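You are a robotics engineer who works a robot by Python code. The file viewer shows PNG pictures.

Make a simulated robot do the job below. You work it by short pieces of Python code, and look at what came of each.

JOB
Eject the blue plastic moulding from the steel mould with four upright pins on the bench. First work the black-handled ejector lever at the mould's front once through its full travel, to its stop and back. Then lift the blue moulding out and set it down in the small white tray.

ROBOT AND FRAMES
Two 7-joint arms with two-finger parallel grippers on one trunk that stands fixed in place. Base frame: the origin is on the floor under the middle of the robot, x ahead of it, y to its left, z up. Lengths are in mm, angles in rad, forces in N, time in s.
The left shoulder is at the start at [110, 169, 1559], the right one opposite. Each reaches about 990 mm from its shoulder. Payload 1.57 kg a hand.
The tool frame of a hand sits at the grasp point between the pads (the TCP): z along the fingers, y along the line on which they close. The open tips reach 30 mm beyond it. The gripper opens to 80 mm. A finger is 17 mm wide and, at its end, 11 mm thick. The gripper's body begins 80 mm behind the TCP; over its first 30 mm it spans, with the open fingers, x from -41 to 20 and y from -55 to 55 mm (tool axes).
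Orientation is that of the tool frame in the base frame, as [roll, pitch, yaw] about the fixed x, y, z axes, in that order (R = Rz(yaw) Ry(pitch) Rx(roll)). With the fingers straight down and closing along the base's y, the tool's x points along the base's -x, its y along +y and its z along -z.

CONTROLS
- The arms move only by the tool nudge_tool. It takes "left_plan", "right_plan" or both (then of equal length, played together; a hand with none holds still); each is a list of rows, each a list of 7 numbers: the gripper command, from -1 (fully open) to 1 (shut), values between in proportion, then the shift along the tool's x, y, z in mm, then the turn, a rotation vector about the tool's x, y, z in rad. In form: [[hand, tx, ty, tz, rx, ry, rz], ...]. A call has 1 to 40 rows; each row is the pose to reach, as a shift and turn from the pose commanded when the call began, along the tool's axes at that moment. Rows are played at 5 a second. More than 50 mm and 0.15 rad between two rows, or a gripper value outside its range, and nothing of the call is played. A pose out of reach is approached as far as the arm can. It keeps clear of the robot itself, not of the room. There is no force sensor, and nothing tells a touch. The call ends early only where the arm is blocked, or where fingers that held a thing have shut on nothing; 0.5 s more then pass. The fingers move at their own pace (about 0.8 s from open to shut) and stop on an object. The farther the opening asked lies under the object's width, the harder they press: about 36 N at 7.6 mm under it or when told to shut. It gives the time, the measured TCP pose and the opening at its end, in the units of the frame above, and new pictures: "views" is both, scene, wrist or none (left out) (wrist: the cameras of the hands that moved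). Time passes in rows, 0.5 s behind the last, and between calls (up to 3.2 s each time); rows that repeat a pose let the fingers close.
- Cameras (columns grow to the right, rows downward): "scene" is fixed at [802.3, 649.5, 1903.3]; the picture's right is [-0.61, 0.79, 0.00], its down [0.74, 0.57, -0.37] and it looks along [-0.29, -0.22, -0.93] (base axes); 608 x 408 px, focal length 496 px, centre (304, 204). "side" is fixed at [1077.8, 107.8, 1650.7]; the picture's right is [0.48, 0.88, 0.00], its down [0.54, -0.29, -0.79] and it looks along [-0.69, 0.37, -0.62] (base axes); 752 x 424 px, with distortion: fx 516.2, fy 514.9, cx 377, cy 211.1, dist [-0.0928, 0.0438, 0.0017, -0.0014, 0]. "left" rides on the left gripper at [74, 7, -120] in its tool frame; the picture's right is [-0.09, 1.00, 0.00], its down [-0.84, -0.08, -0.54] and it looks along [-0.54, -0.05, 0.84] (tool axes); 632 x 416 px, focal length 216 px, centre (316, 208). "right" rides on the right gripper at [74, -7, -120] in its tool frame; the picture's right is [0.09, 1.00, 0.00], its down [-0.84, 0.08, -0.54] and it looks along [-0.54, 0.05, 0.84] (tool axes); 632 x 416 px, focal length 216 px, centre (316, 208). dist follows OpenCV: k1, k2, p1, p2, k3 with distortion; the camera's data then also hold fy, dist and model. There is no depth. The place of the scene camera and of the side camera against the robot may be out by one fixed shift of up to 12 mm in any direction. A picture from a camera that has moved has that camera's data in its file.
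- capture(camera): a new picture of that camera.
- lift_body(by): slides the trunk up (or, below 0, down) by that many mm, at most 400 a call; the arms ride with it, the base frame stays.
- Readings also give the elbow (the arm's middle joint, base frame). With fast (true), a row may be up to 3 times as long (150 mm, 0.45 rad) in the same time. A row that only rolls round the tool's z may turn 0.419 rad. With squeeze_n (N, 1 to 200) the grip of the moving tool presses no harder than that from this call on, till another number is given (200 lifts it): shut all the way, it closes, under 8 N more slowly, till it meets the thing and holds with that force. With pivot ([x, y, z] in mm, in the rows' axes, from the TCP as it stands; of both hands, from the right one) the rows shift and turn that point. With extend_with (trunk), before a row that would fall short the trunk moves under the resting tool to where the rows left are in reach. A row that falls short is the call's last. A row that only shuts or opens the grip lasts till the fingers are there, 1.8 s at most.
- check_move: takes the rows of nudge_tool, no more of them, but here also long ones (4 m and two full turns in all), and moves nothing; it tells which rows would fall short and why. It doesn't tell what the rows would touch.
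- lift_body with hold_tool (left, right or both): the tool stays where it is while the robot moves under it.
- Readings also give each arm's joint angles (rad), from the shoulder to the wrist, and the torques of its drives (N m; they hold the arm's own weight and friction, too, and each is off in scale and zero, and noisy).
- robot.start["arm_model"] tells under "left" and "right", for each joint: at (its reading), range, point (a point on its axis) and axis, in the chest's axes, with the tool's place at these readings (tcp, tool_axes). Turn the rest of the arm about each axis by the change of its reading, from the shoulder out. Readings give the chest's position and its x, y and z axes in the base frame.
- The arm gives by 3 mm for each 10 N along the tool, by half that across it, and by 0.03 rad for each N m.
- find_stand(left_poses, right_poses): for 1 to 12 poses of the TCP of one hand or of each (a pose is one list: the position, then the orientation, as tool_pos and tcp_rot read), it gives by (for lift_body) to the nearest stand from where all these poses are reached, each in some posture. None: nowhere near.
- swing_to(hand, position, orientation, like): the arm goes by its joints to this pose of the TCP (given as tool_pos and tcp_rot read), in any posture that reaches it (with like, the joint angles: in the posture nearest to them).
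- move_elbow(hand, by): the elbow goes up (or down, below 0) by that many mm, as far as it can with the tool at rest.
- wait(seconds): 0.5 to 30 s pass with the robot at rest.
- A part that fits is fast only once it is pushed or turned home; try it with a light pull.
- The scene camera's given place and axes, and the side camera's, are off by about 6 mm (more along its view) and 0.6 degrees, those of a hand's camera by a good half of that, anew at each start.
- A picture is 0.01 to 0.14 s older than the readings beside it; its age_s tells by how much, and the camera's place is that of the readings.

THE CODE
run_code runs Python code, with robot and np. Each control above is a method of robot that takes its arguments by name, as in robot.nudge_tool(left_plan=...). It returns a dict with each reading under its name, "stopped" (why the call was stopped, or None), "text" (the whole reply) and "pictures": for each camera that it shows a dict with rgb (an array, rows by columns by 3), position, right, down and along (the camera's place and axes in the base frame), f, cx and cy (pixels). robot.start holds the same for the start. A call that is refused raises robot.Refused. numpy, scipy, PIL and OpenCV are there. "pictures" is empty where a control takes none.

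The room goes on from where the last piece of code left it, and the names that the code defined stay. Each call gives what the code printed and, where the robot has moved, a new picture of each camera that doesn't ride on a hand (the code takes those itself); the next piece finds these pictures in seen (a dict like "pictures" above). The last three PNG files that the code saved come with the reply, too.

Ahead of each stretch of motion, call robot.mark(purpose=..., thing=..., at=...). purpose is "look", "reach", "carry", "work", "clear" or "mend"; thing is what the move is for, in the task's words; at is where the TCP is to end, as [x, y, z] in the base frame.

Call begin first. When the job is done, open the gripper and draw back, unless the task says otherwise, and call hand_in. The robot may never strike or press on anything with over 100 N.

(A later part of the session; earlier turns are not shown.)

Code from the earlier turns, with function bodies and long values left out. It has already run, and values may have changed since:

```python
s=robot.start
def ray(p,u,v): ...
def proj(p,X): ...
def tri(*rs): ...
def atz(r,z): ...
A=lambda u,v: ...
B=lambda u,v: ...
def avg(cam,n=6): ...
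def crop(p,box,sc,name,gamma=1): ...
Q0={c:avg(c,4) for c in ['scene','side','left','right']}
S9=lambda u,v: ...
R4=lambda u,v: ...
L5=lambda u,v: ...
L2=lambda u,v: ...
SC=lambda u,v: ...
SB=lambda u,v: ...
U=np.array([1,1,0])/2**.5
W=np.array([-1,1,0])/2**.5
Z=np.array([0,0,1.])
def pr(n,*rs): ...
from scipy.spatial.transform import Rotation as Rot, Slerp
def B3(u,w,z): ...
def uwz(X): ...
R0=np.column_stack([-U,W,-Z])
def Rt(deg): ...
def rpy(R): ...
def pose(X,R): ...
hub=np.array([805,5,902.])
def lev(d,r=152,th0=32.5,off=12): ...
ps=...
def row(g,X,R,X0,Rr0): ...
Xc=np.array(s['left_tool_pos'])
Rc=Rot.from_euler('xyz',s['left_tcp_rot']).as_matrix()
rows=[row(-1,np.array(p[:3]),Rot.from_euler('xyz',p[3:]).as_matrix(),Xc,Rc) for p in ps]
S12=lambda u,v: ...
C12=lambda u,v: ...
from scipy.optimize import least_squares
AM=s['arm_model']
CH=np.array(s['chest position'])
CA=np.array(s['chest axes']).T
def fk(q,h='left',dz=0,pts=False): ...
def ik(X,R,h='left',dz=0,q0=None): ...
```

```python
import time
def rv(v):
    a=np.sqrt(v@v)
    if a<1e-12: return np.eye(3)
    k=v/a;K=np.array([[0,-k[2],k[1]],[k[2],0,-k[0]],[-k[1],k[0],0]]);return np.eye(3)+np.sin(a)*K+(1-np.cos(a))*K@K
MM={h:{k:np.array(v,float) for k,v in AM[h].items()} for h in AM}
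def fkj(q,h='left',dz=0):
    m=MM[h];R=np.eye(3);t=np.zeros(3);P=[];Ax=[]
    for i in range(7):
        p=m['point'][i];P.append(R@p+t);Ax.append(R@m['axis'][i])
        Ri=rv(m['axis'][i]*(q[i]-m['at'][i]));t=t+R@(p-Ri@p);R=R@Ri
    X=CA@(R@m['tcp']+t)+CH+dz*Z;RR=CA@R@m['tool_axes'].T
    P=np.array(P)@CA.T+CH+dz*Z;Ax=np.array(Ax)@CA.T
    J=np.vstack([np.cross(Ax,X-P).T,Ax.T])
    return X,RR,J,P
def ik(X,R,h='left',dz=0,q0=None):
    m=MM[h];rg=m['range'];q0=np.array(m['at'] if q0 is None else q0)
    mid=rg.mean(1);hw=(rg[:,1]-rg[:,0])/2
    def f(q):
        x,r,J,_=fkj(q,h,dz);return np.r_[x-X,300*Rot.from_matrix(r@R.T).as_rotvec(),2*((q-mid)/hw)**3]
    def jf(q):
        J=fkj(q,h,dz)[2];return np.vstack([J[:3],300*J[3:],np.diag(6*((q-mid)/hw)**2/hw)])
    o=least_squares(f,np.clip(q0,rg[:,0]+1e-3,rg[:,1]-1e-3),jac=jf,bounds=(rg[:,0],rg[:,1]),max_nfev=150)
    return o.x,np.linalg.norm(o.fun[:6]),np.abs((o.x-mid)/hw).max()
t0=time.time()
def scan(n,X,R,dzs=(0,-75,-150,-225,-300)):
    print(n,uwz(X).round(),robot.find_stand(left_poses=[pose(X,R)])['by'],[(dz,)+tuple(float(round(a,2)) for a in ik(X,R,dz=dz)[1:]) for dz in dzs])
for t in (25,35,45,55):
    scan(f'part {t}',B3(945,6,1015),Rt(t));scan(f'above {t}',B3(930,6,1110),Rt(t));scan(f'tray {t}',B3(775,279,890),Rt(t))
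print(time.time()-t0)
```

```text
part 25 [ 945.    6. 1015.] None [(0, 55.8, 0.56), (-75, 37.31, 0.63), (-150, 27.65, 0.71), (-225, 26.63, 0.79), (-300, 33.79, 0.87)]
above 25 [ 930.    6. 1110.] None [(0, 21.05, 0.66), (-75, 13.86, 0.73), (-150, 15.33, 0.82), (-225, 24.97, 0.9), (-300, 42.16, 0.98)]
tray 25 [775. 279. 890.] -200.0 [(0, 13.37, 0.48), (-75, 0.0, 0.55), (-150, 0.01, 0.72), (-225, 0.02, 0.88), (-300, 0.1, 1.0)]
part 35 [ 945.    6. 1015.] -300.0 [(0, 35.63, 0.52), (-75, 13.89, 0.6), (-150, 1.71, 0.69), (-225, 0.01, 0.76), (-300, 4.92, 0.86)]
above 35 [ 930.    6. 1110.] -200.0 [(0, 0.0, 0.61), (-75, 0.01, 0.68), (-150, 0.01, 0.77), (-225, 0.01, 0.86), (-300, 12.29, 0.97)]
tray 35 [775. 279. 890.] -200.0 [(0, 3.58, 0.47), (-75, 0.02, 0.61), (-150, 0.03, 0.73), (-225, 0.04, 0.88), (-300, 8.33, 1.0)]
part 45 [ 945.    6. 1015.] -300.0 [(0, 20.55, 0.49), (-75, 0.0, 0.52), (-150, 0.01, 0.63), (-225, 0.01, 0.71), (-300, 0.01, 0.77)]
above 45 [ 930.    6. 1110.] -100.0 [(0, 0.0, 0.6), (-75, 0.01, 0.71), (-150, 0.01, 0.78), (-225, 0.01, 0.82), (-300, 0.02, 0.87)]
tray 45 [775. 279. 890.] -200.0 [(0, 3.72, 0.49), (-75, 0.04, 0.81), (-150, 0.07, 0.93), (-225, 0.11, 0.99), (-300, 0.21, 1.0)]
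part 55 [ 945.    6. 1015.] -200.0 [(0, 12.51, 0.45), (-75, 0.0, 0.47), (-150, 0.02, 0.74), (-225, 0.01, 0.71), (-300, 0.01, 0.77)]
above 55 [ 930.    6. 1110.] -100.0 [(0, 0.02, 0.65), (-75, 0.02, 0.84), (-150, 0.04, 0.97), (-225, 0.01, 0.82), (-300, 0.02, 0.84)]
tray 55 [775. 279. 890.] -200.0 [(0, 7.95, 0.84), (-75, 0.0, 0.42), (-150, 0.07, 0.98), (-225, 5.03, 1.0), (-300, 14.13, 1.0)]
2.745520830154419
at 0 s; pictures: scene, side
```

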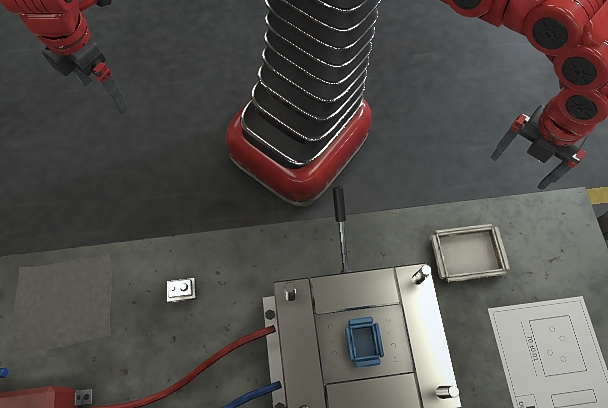

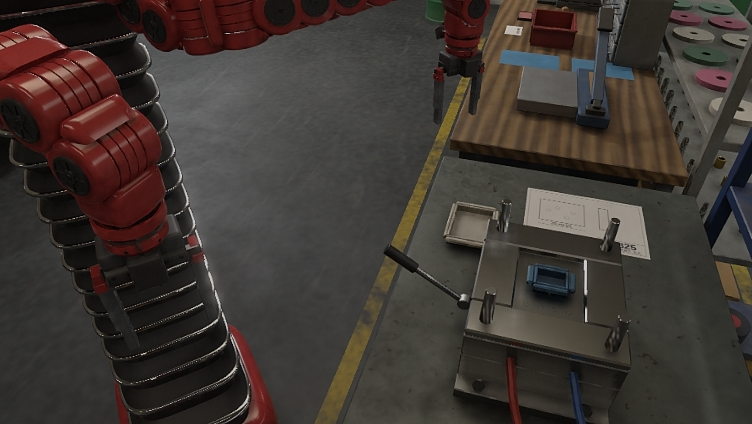

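```python
def lev(d,tilt,r=152,th0=32.5,off=12):
    th=np.radians(th0-d);X=B3(hub[0]-r*np.cos(th),hub[1],hub[2]+r*np.sin(th));R=Rt(tilt)
    return X-R[:,2]*off,R
def chk(pp,Xc,Rc):
    return robot.check_move(left_plan=[row(-1,X,R,Xc,Rc) for X,R in pp])['text']
for t0_,k in [(-25,1),(-15,1),(-10,1),(0,1),(0,0),(-10,.5),(10,0)]:
    for dz in (0,-50):
        q=None;o=[]
        for d in (0,10,20,30,40,45):
            q,e,m=ik(*lev(d,t0_+k*d),dz=dz,q0=q);o.append((float(round(e,1)),float(round(m,2))))
        print(t0_,k,dz,o,q)
for t in (-15,-10,0):
    X,R=lev(0,t)
    pp=[(B3(715,200,1110),Slerp([0,1],Rot.from_matrix([Rc,R]))(.35).as_matrix()),(X-R[:,2]*65,R),(X,R)]+[lev(d,t+d) for d in (10,20,30,40,45)]
    print(t,chk(pp,Xc,Rc))
    q=None
    for X,R in pp:
        q,e,m=ik(X,R,q0=q);print('   ',uwz(X).round(),q,round(e,1),round(m,2))
```

```text
-25 1 0 [(0.1, 0.89), (0.0, 0.65), (0.0, 0.61), (0.0, 0.68), (0.0, 0.78), (0.0, 0.86)] [ 1.435  0.288 -0.538 -0.16  -1.423 -0.226  1.428]
-25 1 -50 [(0.0, 0.84), (0.0, 0.72), (0.0, 0.71), (0.0, 0.75), (0.1, 0.87), (0.1, 0.98)] [ 1.454  0.359 -0.615 -0.206 -1.296 -0.212  1.563]
-15 1 0 [(0.0, 0.68), (0.0, 0.68), (0.0, 0.8), (0.2, 1.0), (0.0, 0.87), (0.1, 0.91)] [-1.313 -0.125  0.449 -0.211  2.603 -0.336 -0.59 ]
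-15 1 -50 [(0.0, 0.77), (0.0, 0.79), (0.0, 0.86), (4.6, 1.0), (36.1, 1.0), (0.1, 0.98)] [-1.402 -0.12   0.481 -0.287  2.566 -0.416 -0.644]
-10 1 0 [(0.0, 0.7), (0.0, 0.74), (0.0, 0.87), (10.4, 1.0), (0.1, 0.91), (0.1, 0.96)] [-1.378 -0.117  0.404 -0.24   2.76  -0.325 -0.679]
-10 1 -50 [(0.0, 0.8), (0.0, 0.82), (0.0, 0.91), (26.0, 1.0), (2.3, 1.0), (3.8, 1.0)] [-1.817 -0.187  0.278 -0.297  2.862 -0.407 -0.347]
0 1 0 [(0.0, 0.74), (0.0, 0.87), (0.0, 0.83), (0.0, 0.75), (0.0, 0.68), (0.0, 0.64)] [-0.973  0.035  0.403 -0.094 -0.1    0.057  1.725]
0 1 -50 [(0.0, 0.86), (0.0, 0.92), (18.3, 1.0), (0.0, 0.82), (0.0, 0.73), (0.0, 0.69)] [-1.133  0.018  0.426 -0.151 -0.26   0.111  2.006]
0 0 0 [(0.0, 0.74), (0.0, 0.74), (0.0, 0.73), (0.0, 0.7), (0.0, 0.64), (0.0, 0.6)] [ 0.218  0.382  0.309 -0.11   0.337 -0.269 -0.244]
0 0 -50 [(0.0, 0.86), (0.0, 0.82), (0.0, 0.8), (0.0, 0.78), (0.0, 0.74), (0.0, 0.71)] [ 0.169  0.44   0.369 -0.159  0.245 -0.254 -0.285]
-10 0.5 0 [(0.0, 0.7), (0.0, 0.68), (0.0, 0.73), (0.0, 0.77), (0.0, 0.8), (0.1, 0.79)] [-0.017  0.344  0.495 -0.191  1.104 -0.172 -1.057]
-10 0.5 -50 [(0.0, 0.8), (0.0, 0.79), (0.0, 0.8), (0.0, 0.84), (0.1, 0.88), (0.1, 0.89)] [-0.025  0.412  0.561 -0.229  0.926 -0.15  -1.092]
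10 0 0 [(0.0, 0.86), (0.0, 0.87), (0.0, 0.87), (0.1, 0.84), (0.0, 0.8), (0.0, 0.76)] [ 0.659  0.411 -0.044 -0.184 -0.202 -0.111  0.393]
10 0 -50 [(0.0, 0.91), (0.0, 0.92), (0.0, 0.91), (0.0, 0.9), (0.1, 0.88), (0.1, 0.85)] [ 0.157  0.44   0.433 -0.227  0.623 -0.13  -0.772]
-15 left hand would fall short: row 5, 6, 7, 8 (row 5: joint 3, 4 at its end (1 is at the shoulder); short by 3.0 mm and 0.017 rad; another posture of the arm reaches the last pose; with extend_with the robot looks for a place from which the rows are in reach)
    [ 715.  200. 1110.] [ 0.52   0.573  0.365 -0.087 -0.163 -0.469 -0.937] 0.0 0.86
    [ 697.    5. 1058.] [ 0.31   0.526  0.272 -0.093 -0.022 -0.489 -0.062] 0.0 0.78
    [680.   5. 995.] [ 0.331  0.474  0.249 -0.086  0.059 -0.453 -0.069] 0.0 0.68
    [666.   5. 972.] [ 0.17   0.476  0.373 -0.146  0.102 -0.324 -0.191] 0.0 0.68
    [656.   5. 947.] [ 0.157  0.463  0.403 -0.201  0.27  -0.19  -0.386] 0.0 0.8
    [650.   5. 920.] [-0.177  0.36   0.628 -0.24   1.306 -0.178 -1.383] 0.2 1.0
    [649.   5. 893.] [-1.322 -0.144  0.478 -0.202  2.502 -0.372 -0.484] 0.0 0.87
    [651.   5. 879.] [-1.313 -0.125  0.449 -0.211  2.603 -0.336 -0.59 ] 0.1 0.91
-10 left hand would fall short: row 5, 6, 7, 8 (row 5: joint 2, 3, 4 at its end (1 is at the shoulder); short by 20.0 mm and 0.14 rad; another posture of the arm reaches the last pose; with extend_with the robot looks for a place from which the rows are in reach)
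    [ 715.  200. 1110.] [ 0.516  0.58   0.377 -0.098 -0.163 -0.451 -0.948] 0.0 0.88
    [ 690.    5. 1059.] [ 0.189  0.547  0.366 -0.126 -0.073 -0.431 -0.105] 0.0 0.81
    [679.   5. 995.] [ 0.216  0.485  0.336 -0.111  0.058 -0.403 -0.131] 0.0 0.7
    [665.   5. 972.] [ 0.151  0.486  0.398 -0.176  0.113 -0.263 -0.237] 0.0 0.74
    [655.   5. 947.] [ 0.165  0.462  0.434 -0.237  0.511 -0.125 -0.692] 0.0 0.87
    [649.   5. 920.] [-0.227  0.334  0.628 -0.297  1.875 -0.2   -1.917] 10.4 1.0
    [648.   5. 893.] [-1.344 -0.118  0.455 -0.242  2.605 -0.364 -0.627] 0.1 0.91
    [650.   5. 879.] [-1.378 -0.117  0.404 -0.24   2.76  -0.325 -0.679] 0.1 0.96
0 every row is in reach
    [ 715.  200. 1110.] [ 0.528  0.594  0.387 -0.123 -0.158 -0.412 -0.965] 0.0 0.9
    [ 677.    5. 1061.] [ 0.148  0.589  0.419 -0.209 -0.189 -0.292 -0.068] 0.0 0.89
    [677.   5. 996.] [ 0.15   0.509  0.401 -0.173  0.041 -0.283 -0.195] 0.0 0.74
    [662.   5. 972.] [ 0.16   0.494  0.43  -0.236  0.27  -0.137 -0.467] 0.0 0.87
    [652.   5. 946.] [-0.662  0.186  0.523 -0.184 -1.336  0.196  2.201] 0.0 0.83
    [647.   5. 919.] [-0.723  0.153  0.472 -0.173 -0.892  0.154  1.973] 0.0 0.75
    [647.   5. 891.] [-0.838  0.092  0.424 -0.132 -0.415  0.102  1.798] 0.0 0.68
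    [648.   5. 878.] [-0.973  0.035  0.403 -0.094 -0.1    0.057  1.725] 0.0 0.64
at 0 s; pictures: scene, side
```

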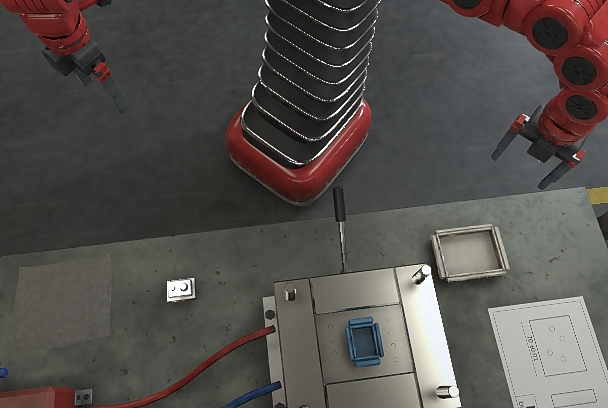

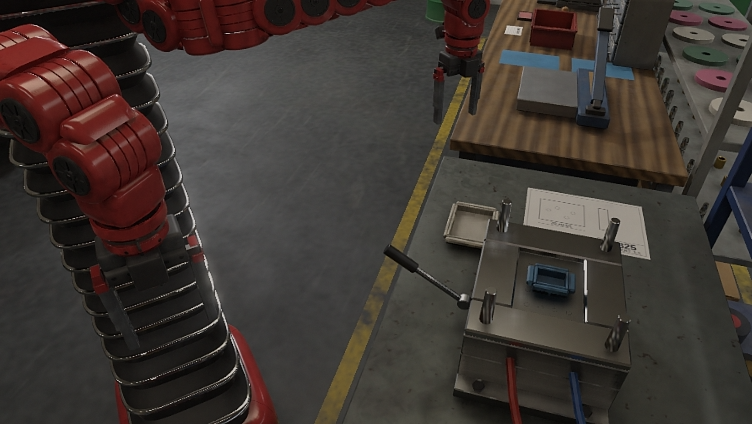

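```python
for t in (-22,-25,-28,-32):
    X,R=lev(0,t)
    pp=[(B3(720,200,1115),Slerp([0,1],Rot.from_matrix([Rc,R]))(.35).as_matrix()),(X-R[:,2]*60,R),(X,R)]+[lev(d,t+d) for d in (10,20,30,35,40,45)]
    print(t,chk(pp,Xc,Rc))
    q=None
    for X,R in pp:
        q,e,m=ik(X,R,q0=q);print('   ',uwz(X).round(),q,round(e,1),round(m,2))
```

```text
-22 every row is in reach
    [ 720.  200. 1115.] [ 0.556  0.564  0.326 -0.069 -0.16  -0.501 -0.909] 0.0 0.85
    [ 704.    5. 1050.] [ 0.585  0.483  0.069 -0.018  0.04  -0.588  0.06 ] 0.0 0.86
    [681.   5. 995.] [ 0.579  0.449  0.07  -0.025  0.055 -0.544  0.057] 0.0 0.8
    [667.   5. 972.] [ 0.243  0.461  0.31  -0.103  0.098 -0.405 -0.126] 0.0 0.65
    [657.   5. 947.] [ 0.164  0.455  0.376 -0.159  0.183 -0.277 -0.249] 0.0 0.71
    [651.   5. 921.] [ 0.183  0.433  0.392 -0.21   0.511 -0.148 -0.604] 0.0 0.82
    [650.   5. 907.] [-0.096  0.363  0.569 -0.217  1.133 -0.174 -1.175] 0.1 0.91
    [651.   5. 894.] [-0.341  0.267  0.628 -0.219  1.579 -0.229 -1.332] 0.1 1.0
    [652.   5. 880.] [-1.275 -0.181  0.483 -0.122  2.457 -0.331 -0.293] 0.0 0.86
-25 left hand would fall short: row 2, 3 (row 2: joint 6 at its end (1 is at the shoulder); short by 39.0 mm and 0.122 rad; another posture of the arm reaches the last pose; with extend_with the robot looks for a place from which the rows are in reach)
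    [ 720.  200. 1115.] [ 0.576  0.561  0.307 -0.065 -0.161 -0.509 -0.896] 0.0 0.84
    [ 707.    5. 1049.] [ 0.584  0.439  0.072  0.07   0.066 -0.678  0.07 ] 0.2 1.0
    [682.   5. 995.] [ 0.58   0.421  0.07   0.03   0.07  -0.607  0.064] 0.1 0.89
    [668.   5. 972.] [ 0.893  0.455 -0.162 -0.074 -0.009 -0.445  0.221] 0.0 0.65
    [658.   5. 947.] [ 1.117  0.438 -0.333 -0.098 -0.149 -0.354  0.403] 0.0 0.61
    [652.   5. 921.] [ 1.145  0.421 -0.382 -0.144 -0.371 -0.241  0.645] 0.0 0.68
    [651.   5. 907.] [ 1.156  0.403 -0.412 -0.164 -0.628 -0.195  0.914] 0.0 0.72
    [651.   5. 894.] [ 1.28   0.356 -0.489 -0.169 -1.047 -0.197  1.262] 0.0 0.78
    [652.   5. 880.] [ 1.435  0.288 -0.538 -0.16  -1.423 -0.226  1.428] 0.0 0.86
-28 left hand would fall short: row 2, 3, 8, 9 (row 2: joint 6 at its end (1 is at the shoulder); short by 80.0 mm and 0.244 rad; another posture of the arm reaches the last pose; with extend_with the robot looks for a place from which the rows are in reach)
    [ 720.  200. 1115.] [ 0.601  0.558  0.284 -0.063 -0.161 -0.517 -0.88 ] 0.0 0.84
    [ 711.    5. 1047.] [ 0.586  0.44   0.072  0.065  0.068 -0.681  0.069] 12.7 1.0
    [682.   5. 994.] [ 0.58   0.385  0.073  0.101  0.096 -0.681  0.08 ] 4.6 1.0
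    [668.   5. 972.] [ 0.491  0.454  0.13  -0.076  0.064 -0.46   0.009] 0.0 0.68
    [658.   5. 947.] [ 0.203  0.444  0.337 -0.121  0.156 -0.349 -0.176] 0.0 0.63
    [653.   5. 921.] [ 0.169  0.43   0.371 -0.168  0.307 -0.226 -0.341] 0.0 0.73
    [652.   5. 907.] [ 0.189  0.418  0.372 -0.192  0.493 -0.165 -0.536] 0.0 0.78
    [652.   5. 894.] [-0.02   0.362  0.514 -0.204  1.061 -0.168 -1.075] 0.1 0.82
    [653.   5. 881.] [-0.269  0.272  0.59  -0.2    1.508 -0.217 -1.258] 0.1 0.94
-32 left hand would fall short: row 2, 3, 4 (row 2: the arm can't take that pose from this posture; short by 114.0 mm and 0.332 rad; another posture of the arm reaches the last pose; with extend_with the robot looks for a place from which the rows are in reach)
    [ 720.  200. 1115.] [ 0.647  0.555  0.247 -0.061 -0.16  -0.526 -0.854] 0.0 0.83
    [ 715.    5. 1045.] [ 0.589  0.443  0.071  0.054  0.069 -0.681  0.067] 29.8 1.0
    [683.   5. 994.] [ 0.582  0.393  0.073  0.085  0.095 -0.681  0.076] 17.9 1.0
    [669.   5. 971.] [ 0.576  0.434  0.07  -0.03   0.062 -0.523  0.055] 0.0 0.77
    [659.   5. 947.] [ 0.26   0.437  0.292 -0.096  0.14  -0.394 -0.125] 0.0 0.61
    [654.   5. 921.] [ 0.18   0.426  0.352 -0.142  0.254 -0.275 -0.259] 0.0 0.67
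    [653.   5. 907.] [ 0.179  0.416  0.36  -0.163  0.36  -0.217 -0.367] 0.0 0.72
    [653.   5. 894.] [ 0.207  0.403  0.356 -0.186  0.567 -0.156 -0.584] 0.0 0.77
    [654.   5. 881.] [-0.049  0.336  0.511 -0.191  1.156 -0.177 -1.092] 0.1 0.81
at 0 s; pictures: scene, side
```

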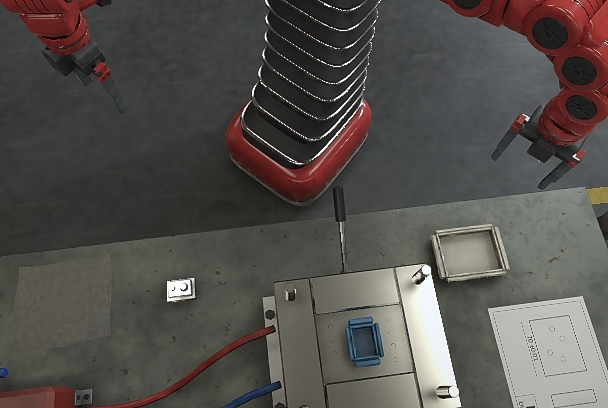

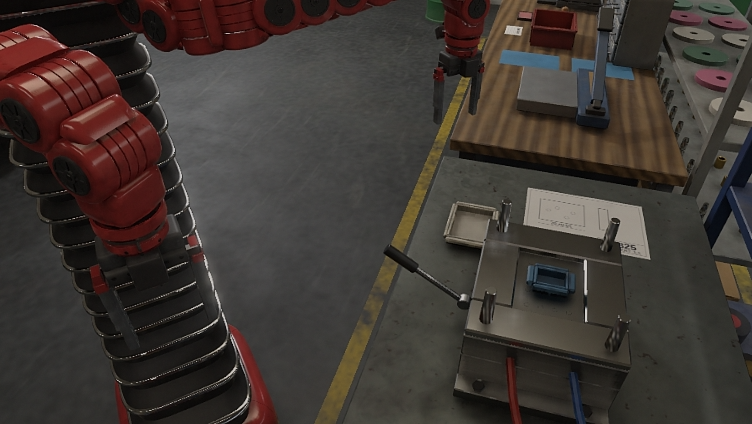

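```python
from scipy.interpolate import CubicSpline, PchipInterpolator
cmd={'X':Xc.copy(),'R':Rc.copy(),'g':-1.}
LOG=[]
def gw(w): return 1-2*w/80
def meas(r): return np.array(r['left_tool_pos']),Rot.from_euler('xyz',r['left_tcp_rot']).as_matrix()
def path(wps,step=32,astep=.11,nmin=3):
    # wps: (X,R,g); smooth curve with eased ends
    w=[(cmd['X'],cmd['R'],cmd['g'])]+list(wps)
    V=np.array([np.r_[X,Rot.from_matrix(cmd['R'].T@R).as_rotvec(),g] for X,R,g in w])
    d=np.diff(V,axis=0);L=np.r_[0,np.cumsum(np.maximum(np.maximum(np.linalg.norm(d[:,:3],axis=1)/step,np.linalg.norm(d[:,3:6],axis=1)/astep),1e-3))]
    sp=PchipInterpolator(L,V);n=max(nmin,int(np.ceil(L[-1]*1.05+2)))
    v=np.minimum(1,np.minimum(np.arange(1,n+1),np.arange(n,0,-1))/3.);ss=np.cumsum(v)/v.sum()*L[-1]
    return [(a[:3],cmd['R']@rv(a[3:6]),float(np.clip(a[6],-1,1))) for a in sp(ss)]
def rows_of(pp): return [row(g,X,R,cmd['X'],cmd['R']) for X,R,g in pp]
def report(r):
    X,R=meas(r)
    print('t',r['t'],'stopped',r['stopped'],'| meas',uwz(X),'err',uwz(X-cmd['X']),'rot err',uwz(Rot.from_matrix(R@cmd['R'].T).as_rotvec()),'width',r['left_gripper_width'])
    print('   q',r['left_joint angles'],'tau',r['left_joint torques'],'chest',r['chest position'])
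def go(pp,check=True,**kw):
    rows=rows_of(pp)
    if check:
        c=robot.check_move(left_plan=rows)['text']
        if 'every row' not in c: print('NOT PLAYED',c);return None
    r=robot.nudge_tool(left_plan=rows,**kw)
    cmd['X'],cmd['R'],cmd['g']=pp[-1];LOG.append((dict(cmd),r));report(r)
    if r['stopped'] or 'short' in r['text']: print(r['text'])
    return r
Rp=Rt(-17);Xp=B3(697,5,1052)
pp=path([(B3(712,170,1105),Slerp([0,1],Rot.from_matrix([Rc,Rp]))(.42).as_matrix(),-.8),(Xp,Rp,gw(56))])
print(len(pp))
robot.mark(purpose='reach',thing='black-handled ejector lever',at=[float(a) for a in lev(0,-21)[0]])
r=go(pp,views='wrist')
if r:
    Q1={c:avg(c,3) for c in ['scene','side','left']}
    crop(Q1['left'],(0,0,632,416),2,'l.png',.8)
```

```text
13
t 4.0 stopped None | meas [ 697.914    3.818 1053.   ] err [ 0.914 -1.182  1.   ] rot err [-0.001  0.002  0.001] width 56.0
   q [0.143, 0.513, 0.391, -0.033, -0.016, -0.569, -0.143] tau [-0.57, 15.39, 0.67, 2.76, -0.14, -0.4, -0.18] chest [4.8, 0.3, 1475.2]
at 4 s; pictures: scene, side, l.png
```

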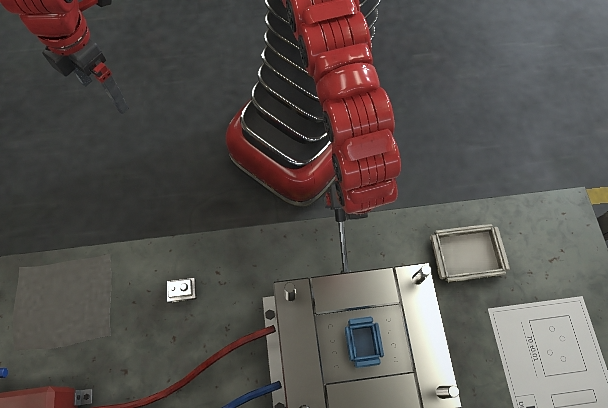

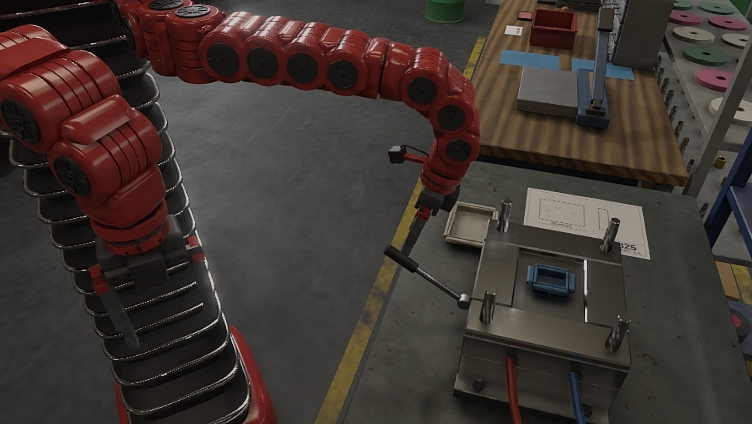

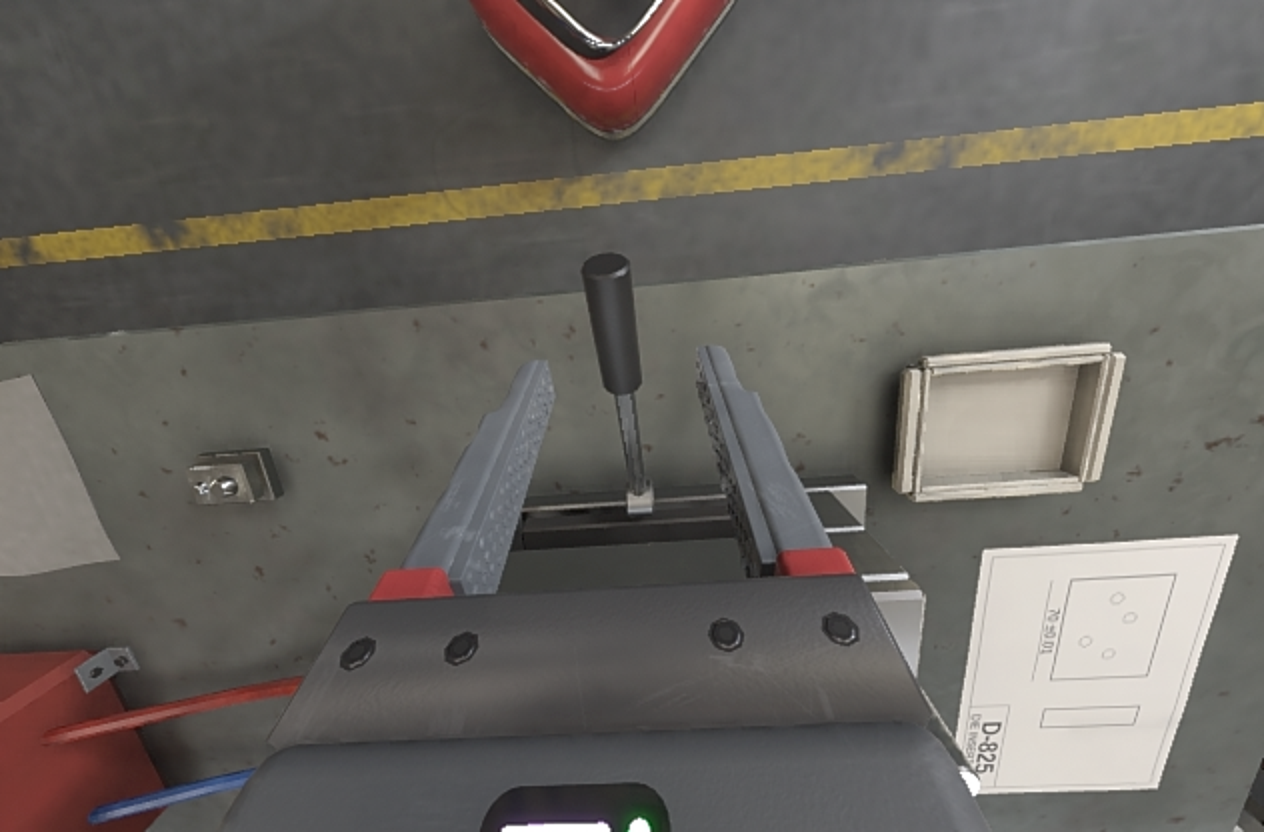

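```python
crop(Q1['left'],(240,115,400,275),7,'a.png',.7)
crop(Q1['left'],(420,160,632,290),6,'b.png',1)
crop(Q1['side'],(370,170,490,320),7,'c.png',.55)
```

```text
at 4 s; pictures: a.png, b.png, c.png
```

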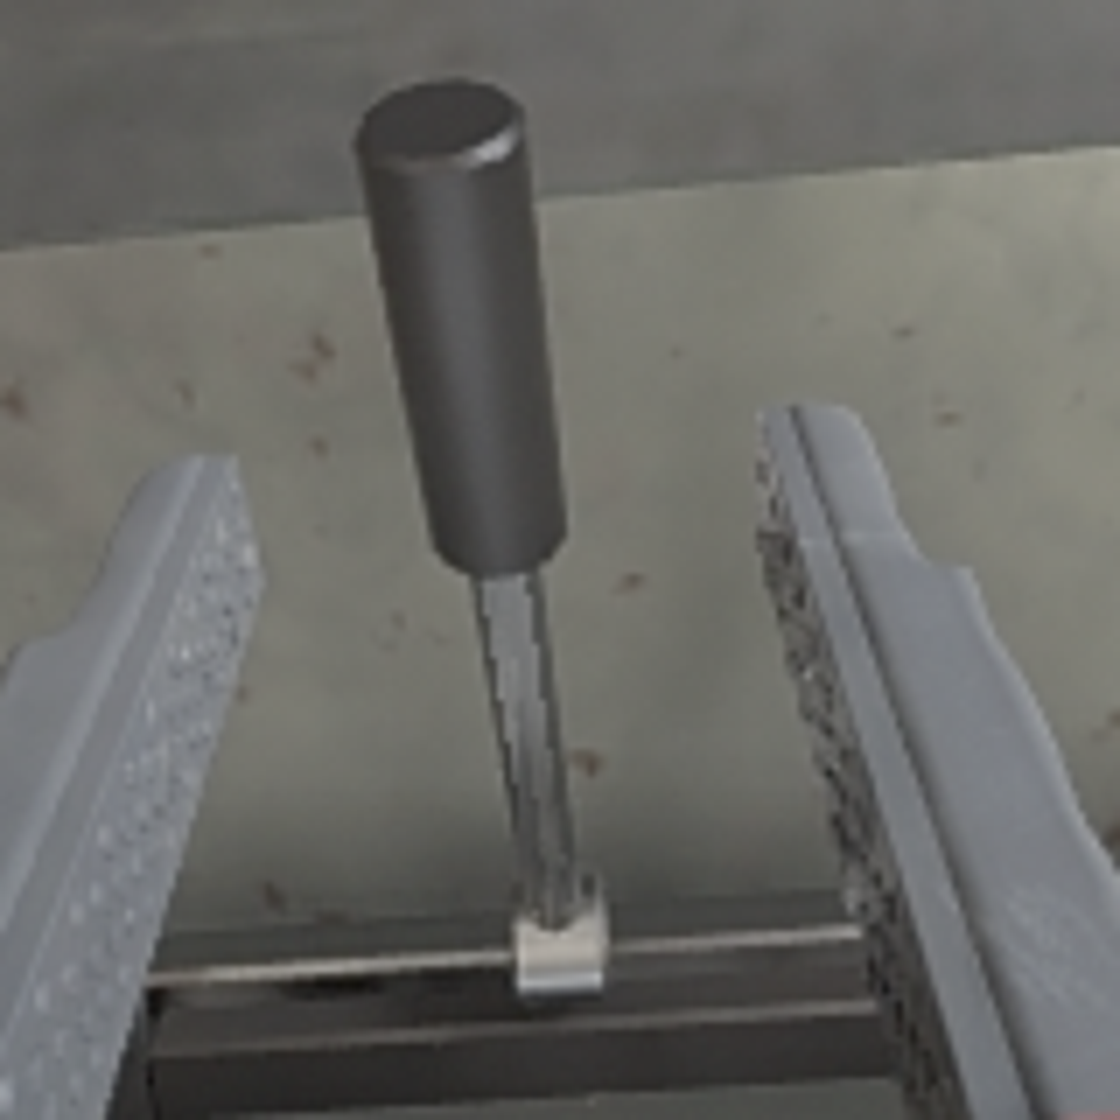

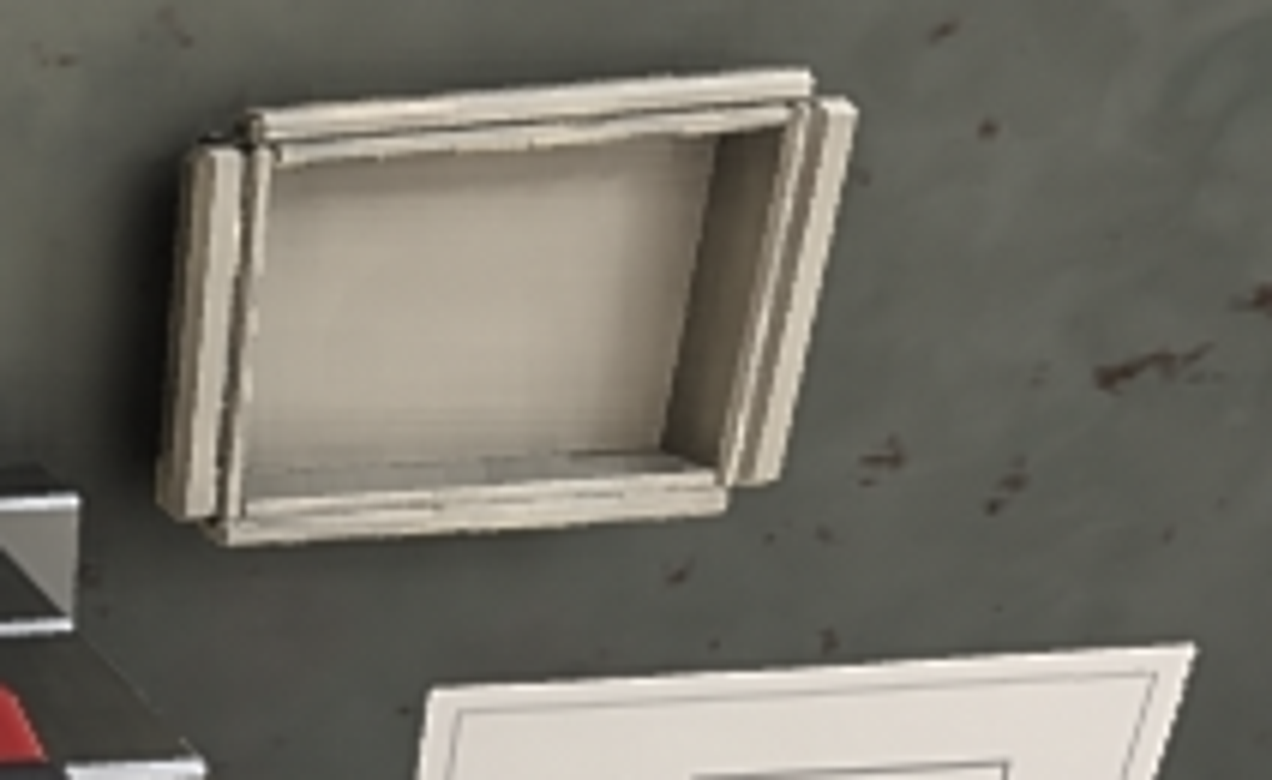

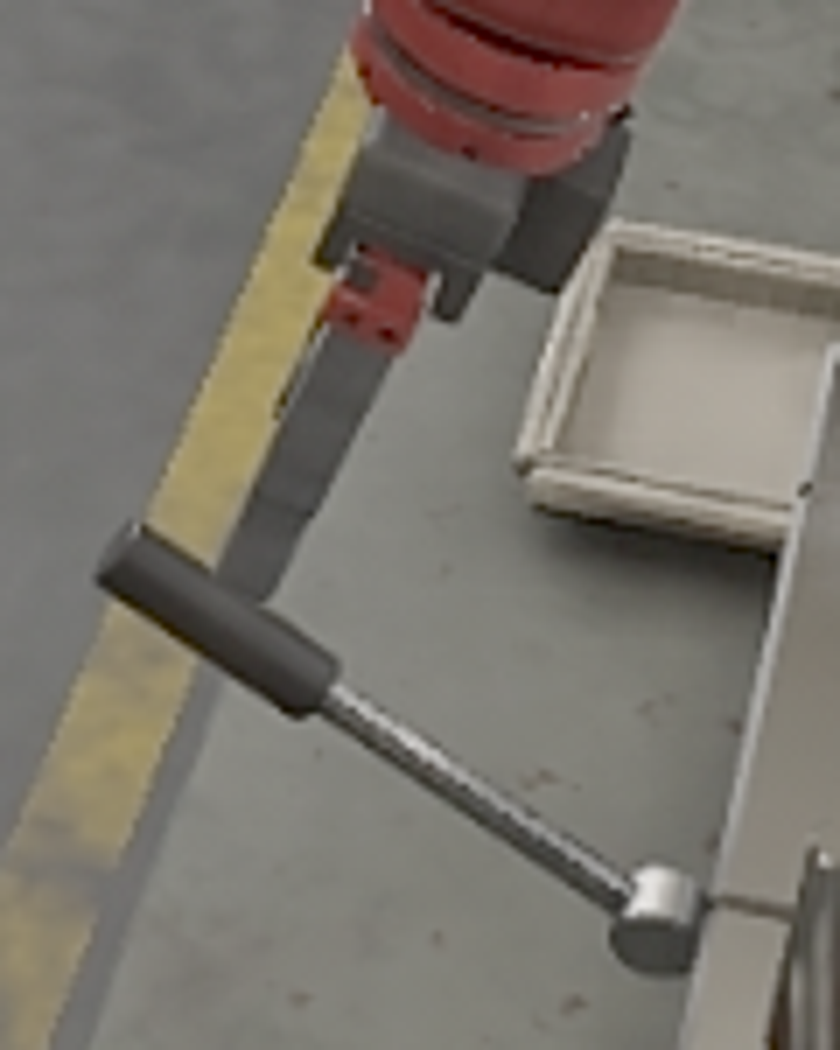

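```python
def px(x0,y0,sc): return lambda u,v:(x0+u/sc-.5,y0+v/sc-.5)
s9=px(375,230,9);l5=px(160,90,5);l2=px(0,0,2);m7=px(240,115,7);m6=px(420,160,6);s12=px(505,245,12);c12=px(325,300,12);s7=px(370,170,7)
X1,R1=meas(r)
VIEW={'sc':('scene',Q0['scene']),'sd':('side',Q0['side']),'l0':('left',Q0['left']),'l1':('left',Q1['left'])}
OBS={
'hub':{'sd':s9(800,644),'l0':l5(540,793),'l1':m7(559,935)},
'end':{'sd':s9(108,170),'l0':l5(100,780),'sc':A(351,70),'l1':m7(440,126)},
'hbase':{'sd':s9(360,343),'sc':A(363,198),'l1':m7(499,538)},
'FLc':{'l0':l5(742,768),'sc':A(714,375),'sd':B(477,160),'l1':l2(922,594)},
'FRc':{'sc':A(97,450),'sd':B(381,598)},
'pinFL':{'l0':l5(748,1003),'sc':A(706,398),'sd':B(546,85)},
'pinFR':{'sc':A(159,468),'sd':B(484,447)},
'pinBL':{'sc':A(815,886),'sd':B(982,165)},
'tFR':{'l0':l5(683,353),'sc':A(742,258),'sd':s9(636,52),'l1':m6(250,146)},
'tFL':{'l0':l5(897,78),'sc':A(972,226),'sd':s7(611,234),'l1':m6(812,98)},
'tBL':{'l0':l5(1089,262),'sc':A(1022,400),'l1':m6(733,487)},
'tBR':{'l0':l5(860,490),'sc':A(786,432),'l1':m6(222,521)},
'pFR':{'l0':l5(1110,433),'sc':A(953,553),'l1':m6(428,690)},
'pFL':{'l0':l2(937,192),'sd':B(633,31),'sc':(582,296),'l1':m6(1197,643)},
'pBL':{'l0':l2(1075,378),'sd':B(1087,107),'l1':l2(1158,788)},
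'pBR':{'l0':l2(908,486),'sd':B(1121,318)},
'iFR':{'sd':s12(385,437),'sc':c12(328,348)},'iFL':{'sd':s12(400,272),'sc':c12(560,315)},
'iBL':{'sd':s12(733,340),'sc':c12(622,660)},'iBR':{'sd':s12(722,500),'sc':c12(378,690)},
}
KN=[('l1',X1+R1@[7,-28,30],m7(236,457)),('l1',X1+R1@[7,28,30],m7(757,412)),
    ('l0',Xc+Rc@[7,-40,30],l5(490,458)),('l0',Xc+Rc@[7,40,30],l5(1022,412))]
for v,X,uv in KN: print(proj(VIEW[v][1],X),uv)
CN=['scene','side','left']
def adj(p,c):
    M=np.column_stack([p['right'],p['down'],p['along']]);q=dict(p)
    q['position']=np.array(p['position'])+M@c[:3];M2=M@rv(c[3:])
    q['right'],q['down'],q['along']=M2.T;return q
def ba():
    names=list(OBS);X0=[tri(*[ray(VIEW[v][1],*uv) for v,uv in OBS[n].items()])[0] for n in names]
    sig=np.array([[6,6,8,.008,.008,.008]]*2+[[2,2,3,.005,.005,.005]])
    def f(x):
        C=x[:18].reshape(3,6);Xs=x[18:].reshape(-1,3);V={v:adj(p,C[CN.index(c)]) for v,(c,p) in VIEW.items()}
        o=[(C/sig).ravel()]
        for n,X in zip(names,Xs):
            for v,uv in OBS[n].items(): o.append((proj(V[v],X)-uv)/.7)
        for v,X,uv in KN:o.append((proj(V[v],X)-uv)/[.7,1.5])
        return np.concatenate(o)
    o=least_squares(f,np.r_[np.zeros(18),np.ravel(X0)],x_scale=np.r_[sig.ravel(),np.ones(3*len(names))*5],loss='soft_l1')
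    C=o.x[:18].reshape(3,6);print(C,'rms',np.sqrt(np.mean(o.fun[18:]**2)),np.abs(o.fun[18:]).max())
    PT={n:uwz(X) for n,X in zip(names,o.x[18:].reshape(-1,3))}
    for n in PT:print(n,PT[n].round(1))
    return dict(zip(CN,C)),PT
CAL,PT=ba()
d=PT['end']-PT['hub'];print(np.linalg.norm(d),np.degrees(np.arctan2(d[2],-d[0])))
```

```text
[276.131 179.919] (273.2142857142857, 179.78571428571428)
[350.456 173.617] (347.6428571428571, 173.35714285714286)
[262.655 181.53 ] (257.5, 181.1)
[369.192 172.705] (363.9, 171.9)
[[-6.946  0.825 -1.968 -0.003  0.001 -0.003]
 [ 3.829  1.564 -2.939 -0.005 -0.007 -0.007]
 [ 3.06   0.006  0.928 -0.001  0.001 -0.001]] rms 0.587743412100559 2.2174519247814066
hub [805.5   0.8 898.1]
end [649.1  -0.2 997.3]
hbase [705.9  -0.1 962.9]
FLc [822.8 146.8 993.4]
FRc [ 822.8 -144.4  994. ]
pinFL [ 848.2  121.7 1064.5]
pinFR [ 850.1 -116.8 1062.9]
pinBL [1047.9  122.8 1064.1]
tFR [731.5 213.4 869.7]
tFL [730.3 342.1 870.8]
tBL [829.6 342.1 871.8]
tBR [830.  214.4 871. ]
pFR [902.6 295.4 845.5]
pFL [900.3 500.6 849.3]
pBL [1193.4  501.9  850.7]
pBR [1193.6  293.3  851.7]
iFR [ 925.5  -15.2 1006.9]
iFL [ 925.2   19.4 1007.7]
iBL [ 974.3   20.2 1006.8]
iBR [ 973.6  -15.6 1008.5]
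185.18499314662552 32.396325040317066
at 4 s; pictures: none, as the robot has not moved
```

```python
hub=np.array([805.3,1.0,898.])
T0=-21
def LV(d): return lev(d,T0+min(d,28)+max(0,d-28)*.4,r=153,th0=32.4,off=14)
X,R=LV(0)
pp=path([(X,R,gw(44))],step=22)+[(X,R,1.)]
print(chk([p[:2] for p in pp]+[LV(d) for d in range(3,46,3)],cmd['X'],cmd['R']))
robot.mark(purpose='reach',thing='black-handled ejector lever',at=[float(a) for a in X])
r=go(pp)
if r:
    Q2={c:avg(c,3) for c in ['scene','side','left']}
    crop(Q2['left'],(156,60,476,320),4,'l.png',.8);crop(Q2['side'],(370,170,610,340),5,'c.png',.55)
```

```text
left hand would fall short: row 15, 16, 17, 18, 19 (row 15: joint 3, 4 at its end (1 is at the shoulder); short by 4.0 mm and 0.035 rad; another posture of the arm reaches the last pose; with extend_with the robot looks for a place from which the rows are in reach)
t 6.1 stopped None | meas [681.863  -0.212 994.5  ] err [ 0.728 -1.212  1.448] rot err [-0.004  0.002 -0.   ] width 21.0
   q [0.349, 0.457, 0.243, -0.014, 0.075, -0.569, -0.065] tau [2.25, 16.3, 6.75, 3.16, -1.74, -0.22, -0.11] chest [5.2, 1.5, 1474.4]
at 6 s; pictures: scene, side, l.png, c.png
```

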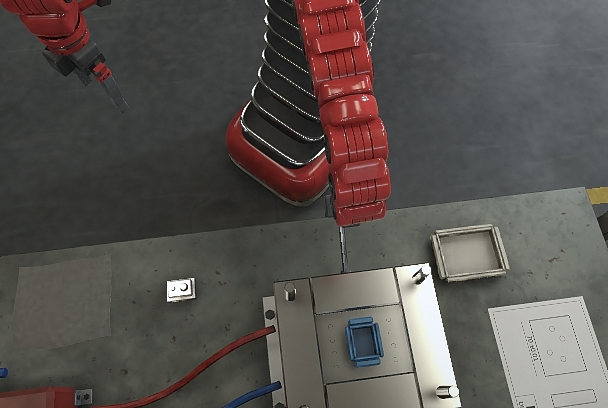

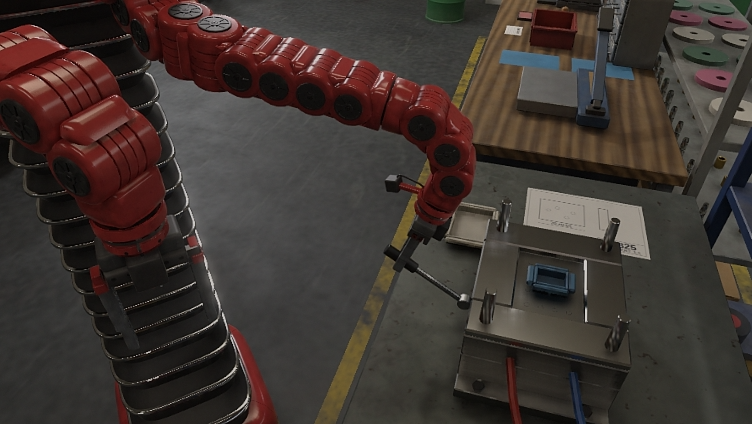

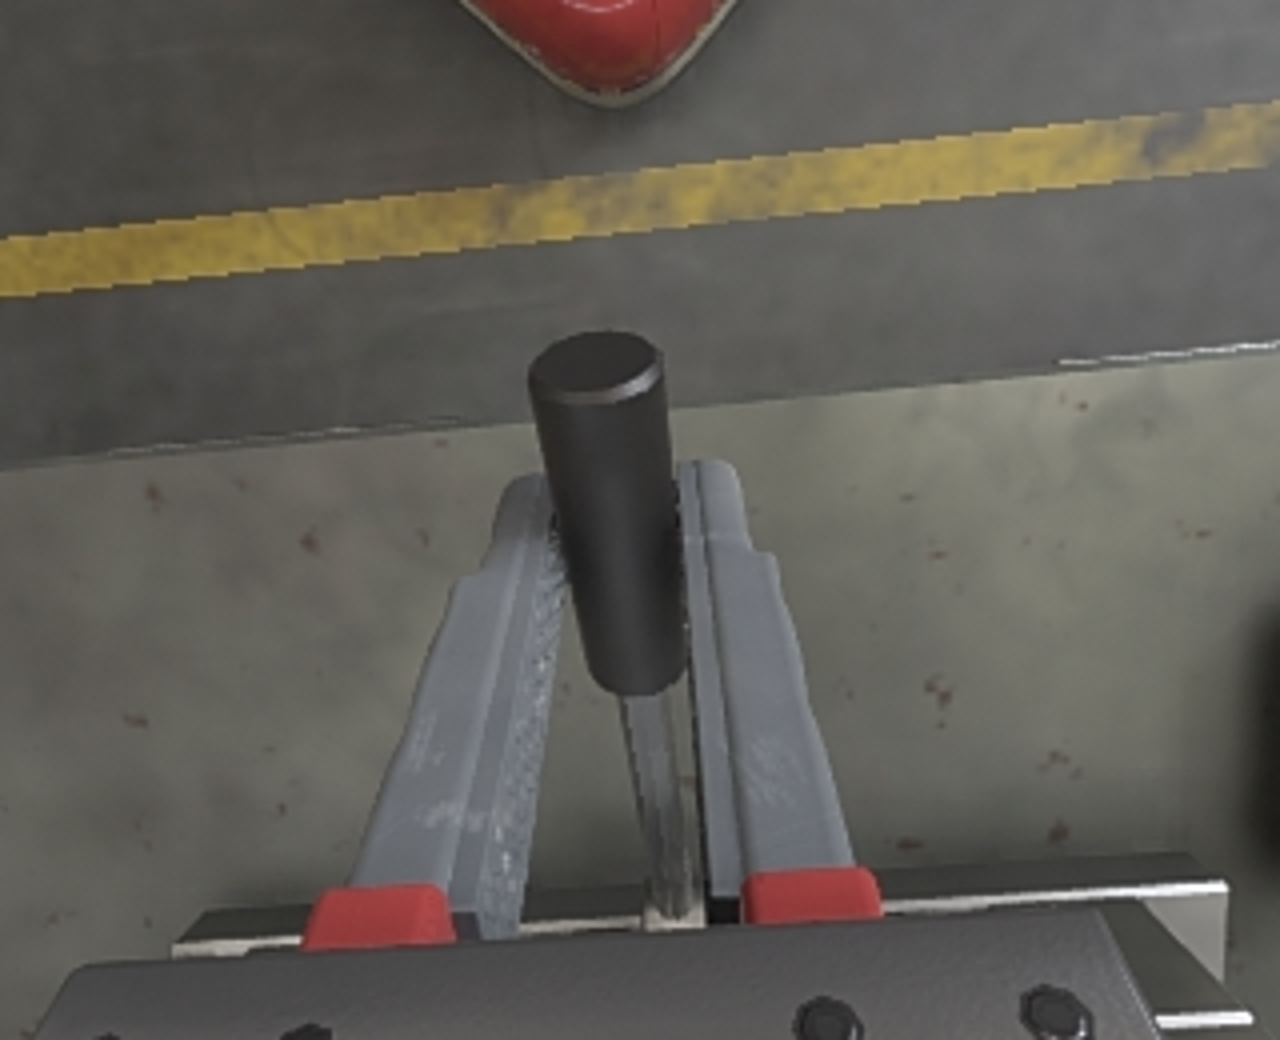

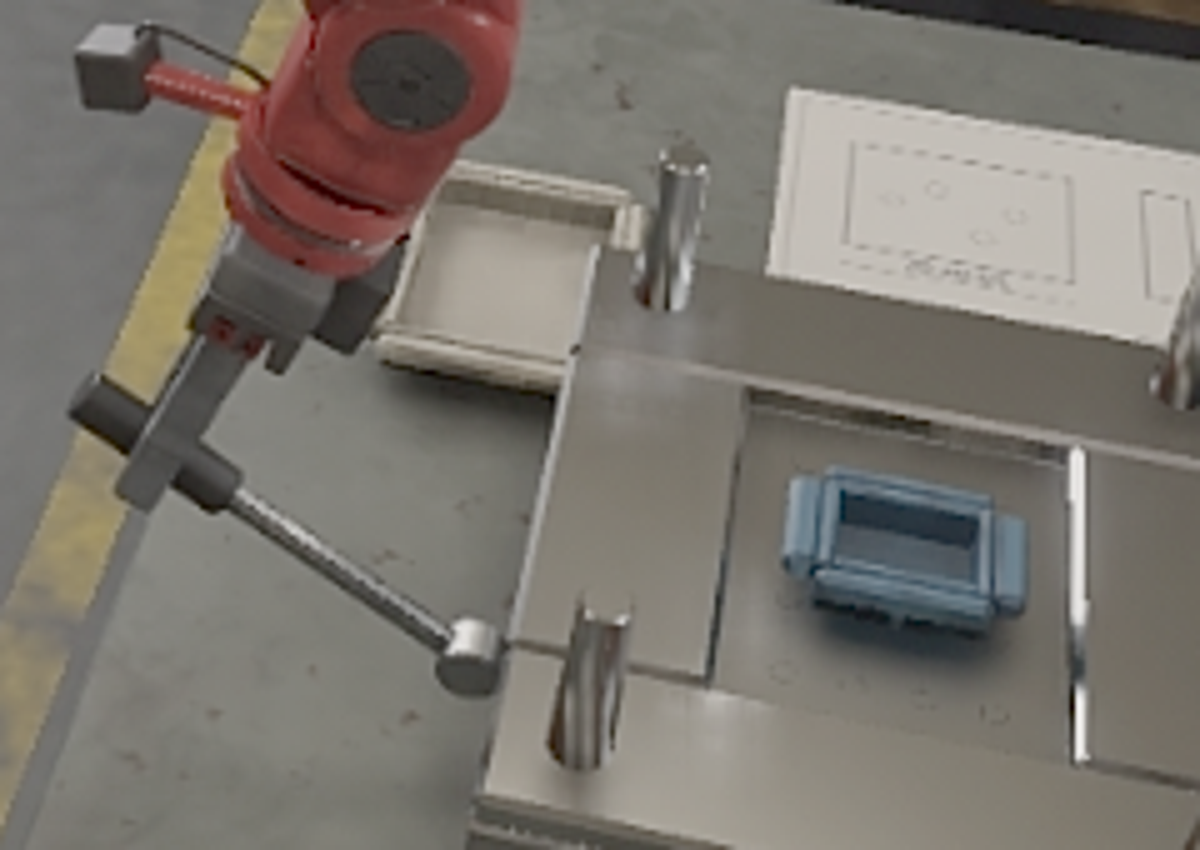

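```python
for a,k in [(45,1),(28,0),(26,0),(24,.2),(24,0),(22,.3),(20,.3)]:
    f=lambda d:lev(d,T0+min(d,a)+max(0,d-a)*k,r=153,th0=32.4,off=14)
    print(a,k,chk([f(d) for d in range(2,47,2)],cmd['X'],cmd['R'])[:150])
```

```text
45 1 every row is in reach
28 0 every row is in reach
26 0 every row is in reach
24 0.2 every row is in reach
24 0 every row is in reach
22 0.3 every row is in reach
20 0.3 every row is in reach
at 6 s; pictures: scene, side
```

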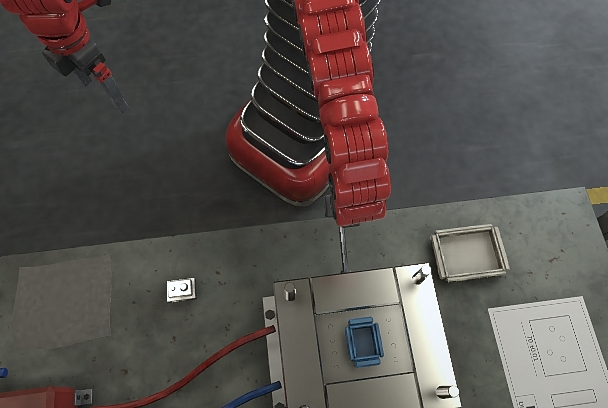

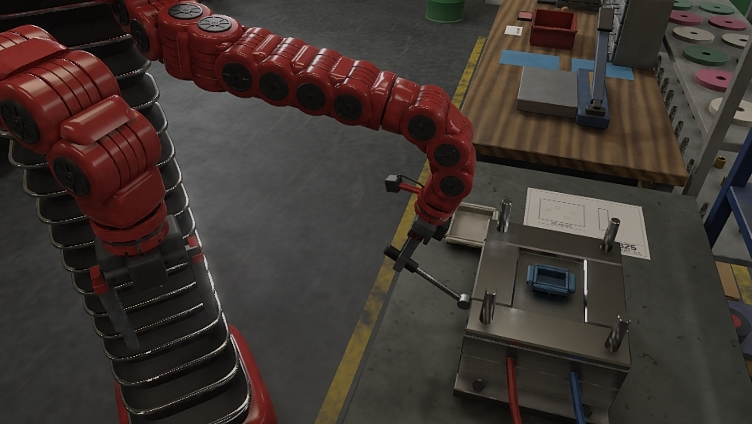

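```python
def LV(d): return lev(d,T0+min(d,24)+max(0,d-24)*.2,r=153,th0=32.4,off=14)
def lag(r):
    X,R=meas(r);h=uwz(X+14*R[:,2])-hub
    return (X-cmd['X'])[2]-1.2, 32.4-np.degrees(np.arctan2(h[2],-h[0])), np.hypot(h[0],h[2])
def show():
    global QQ
    QQ={c:avg(c,3) for c in ['scene','side','left']}
    crop(QQ['left'],(156,60,476,320),4,'l.png',.8);crop(QQ['side'],(370,170,610,340),5,'c.png',.55)
robot.mark(purpose='work',thing='black-handled ejector lever, down to its stop',at=[float(a) for a in LV(35)[0]])
r=go([LV(d)+(1.,) for d in (2,5)]);print(lag(r))
if lag(r)[0]<6 and not r['stopped']:
    r=go([LV(d)+(1.,) for d in (7.5,10.5,13.5,16.5,19)]);print(lag(r))
show()
```

```text
t 7.1 stopped None | meas [675.004  -0.424 987.1  ] err [ 1.681 -1.424  5.232] rot err [-0.008 -0.     0.005] width 21.0
   q [0.15, 0.508, 0.386, -0.101, 0.005, -0.471, -0.138] tau [1.31, 3.35, 1.8, -3.64, -0.73, -0.98, -0.22] chest [5.1, 1.7, 1471.9]
(np.float64(4.031769184934251), np.float64(2.983252774777725), np.float64(154.00705966973325))
t 8.8 stopped None | meas [657.821   1.061 952.8  ] err [0.868 0.061 5.351] rot err [-0.007 -0.008  0.001] width 21.0
   q [-0.091, 0.586, 0.621, -0.229, -0.264, -0.251, -0.162] tau [1.3, -5.41, 2.88, -4.39, -0.75, -2.1, 0.03] chest [4.1, 0.6, 1472.1]
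(np.float64(4.1510991871265785), np.float64(16.971560325877768), np.float64(153.38381695051706))
at 9 s; pictures: scene, side, l.png, c.png
```

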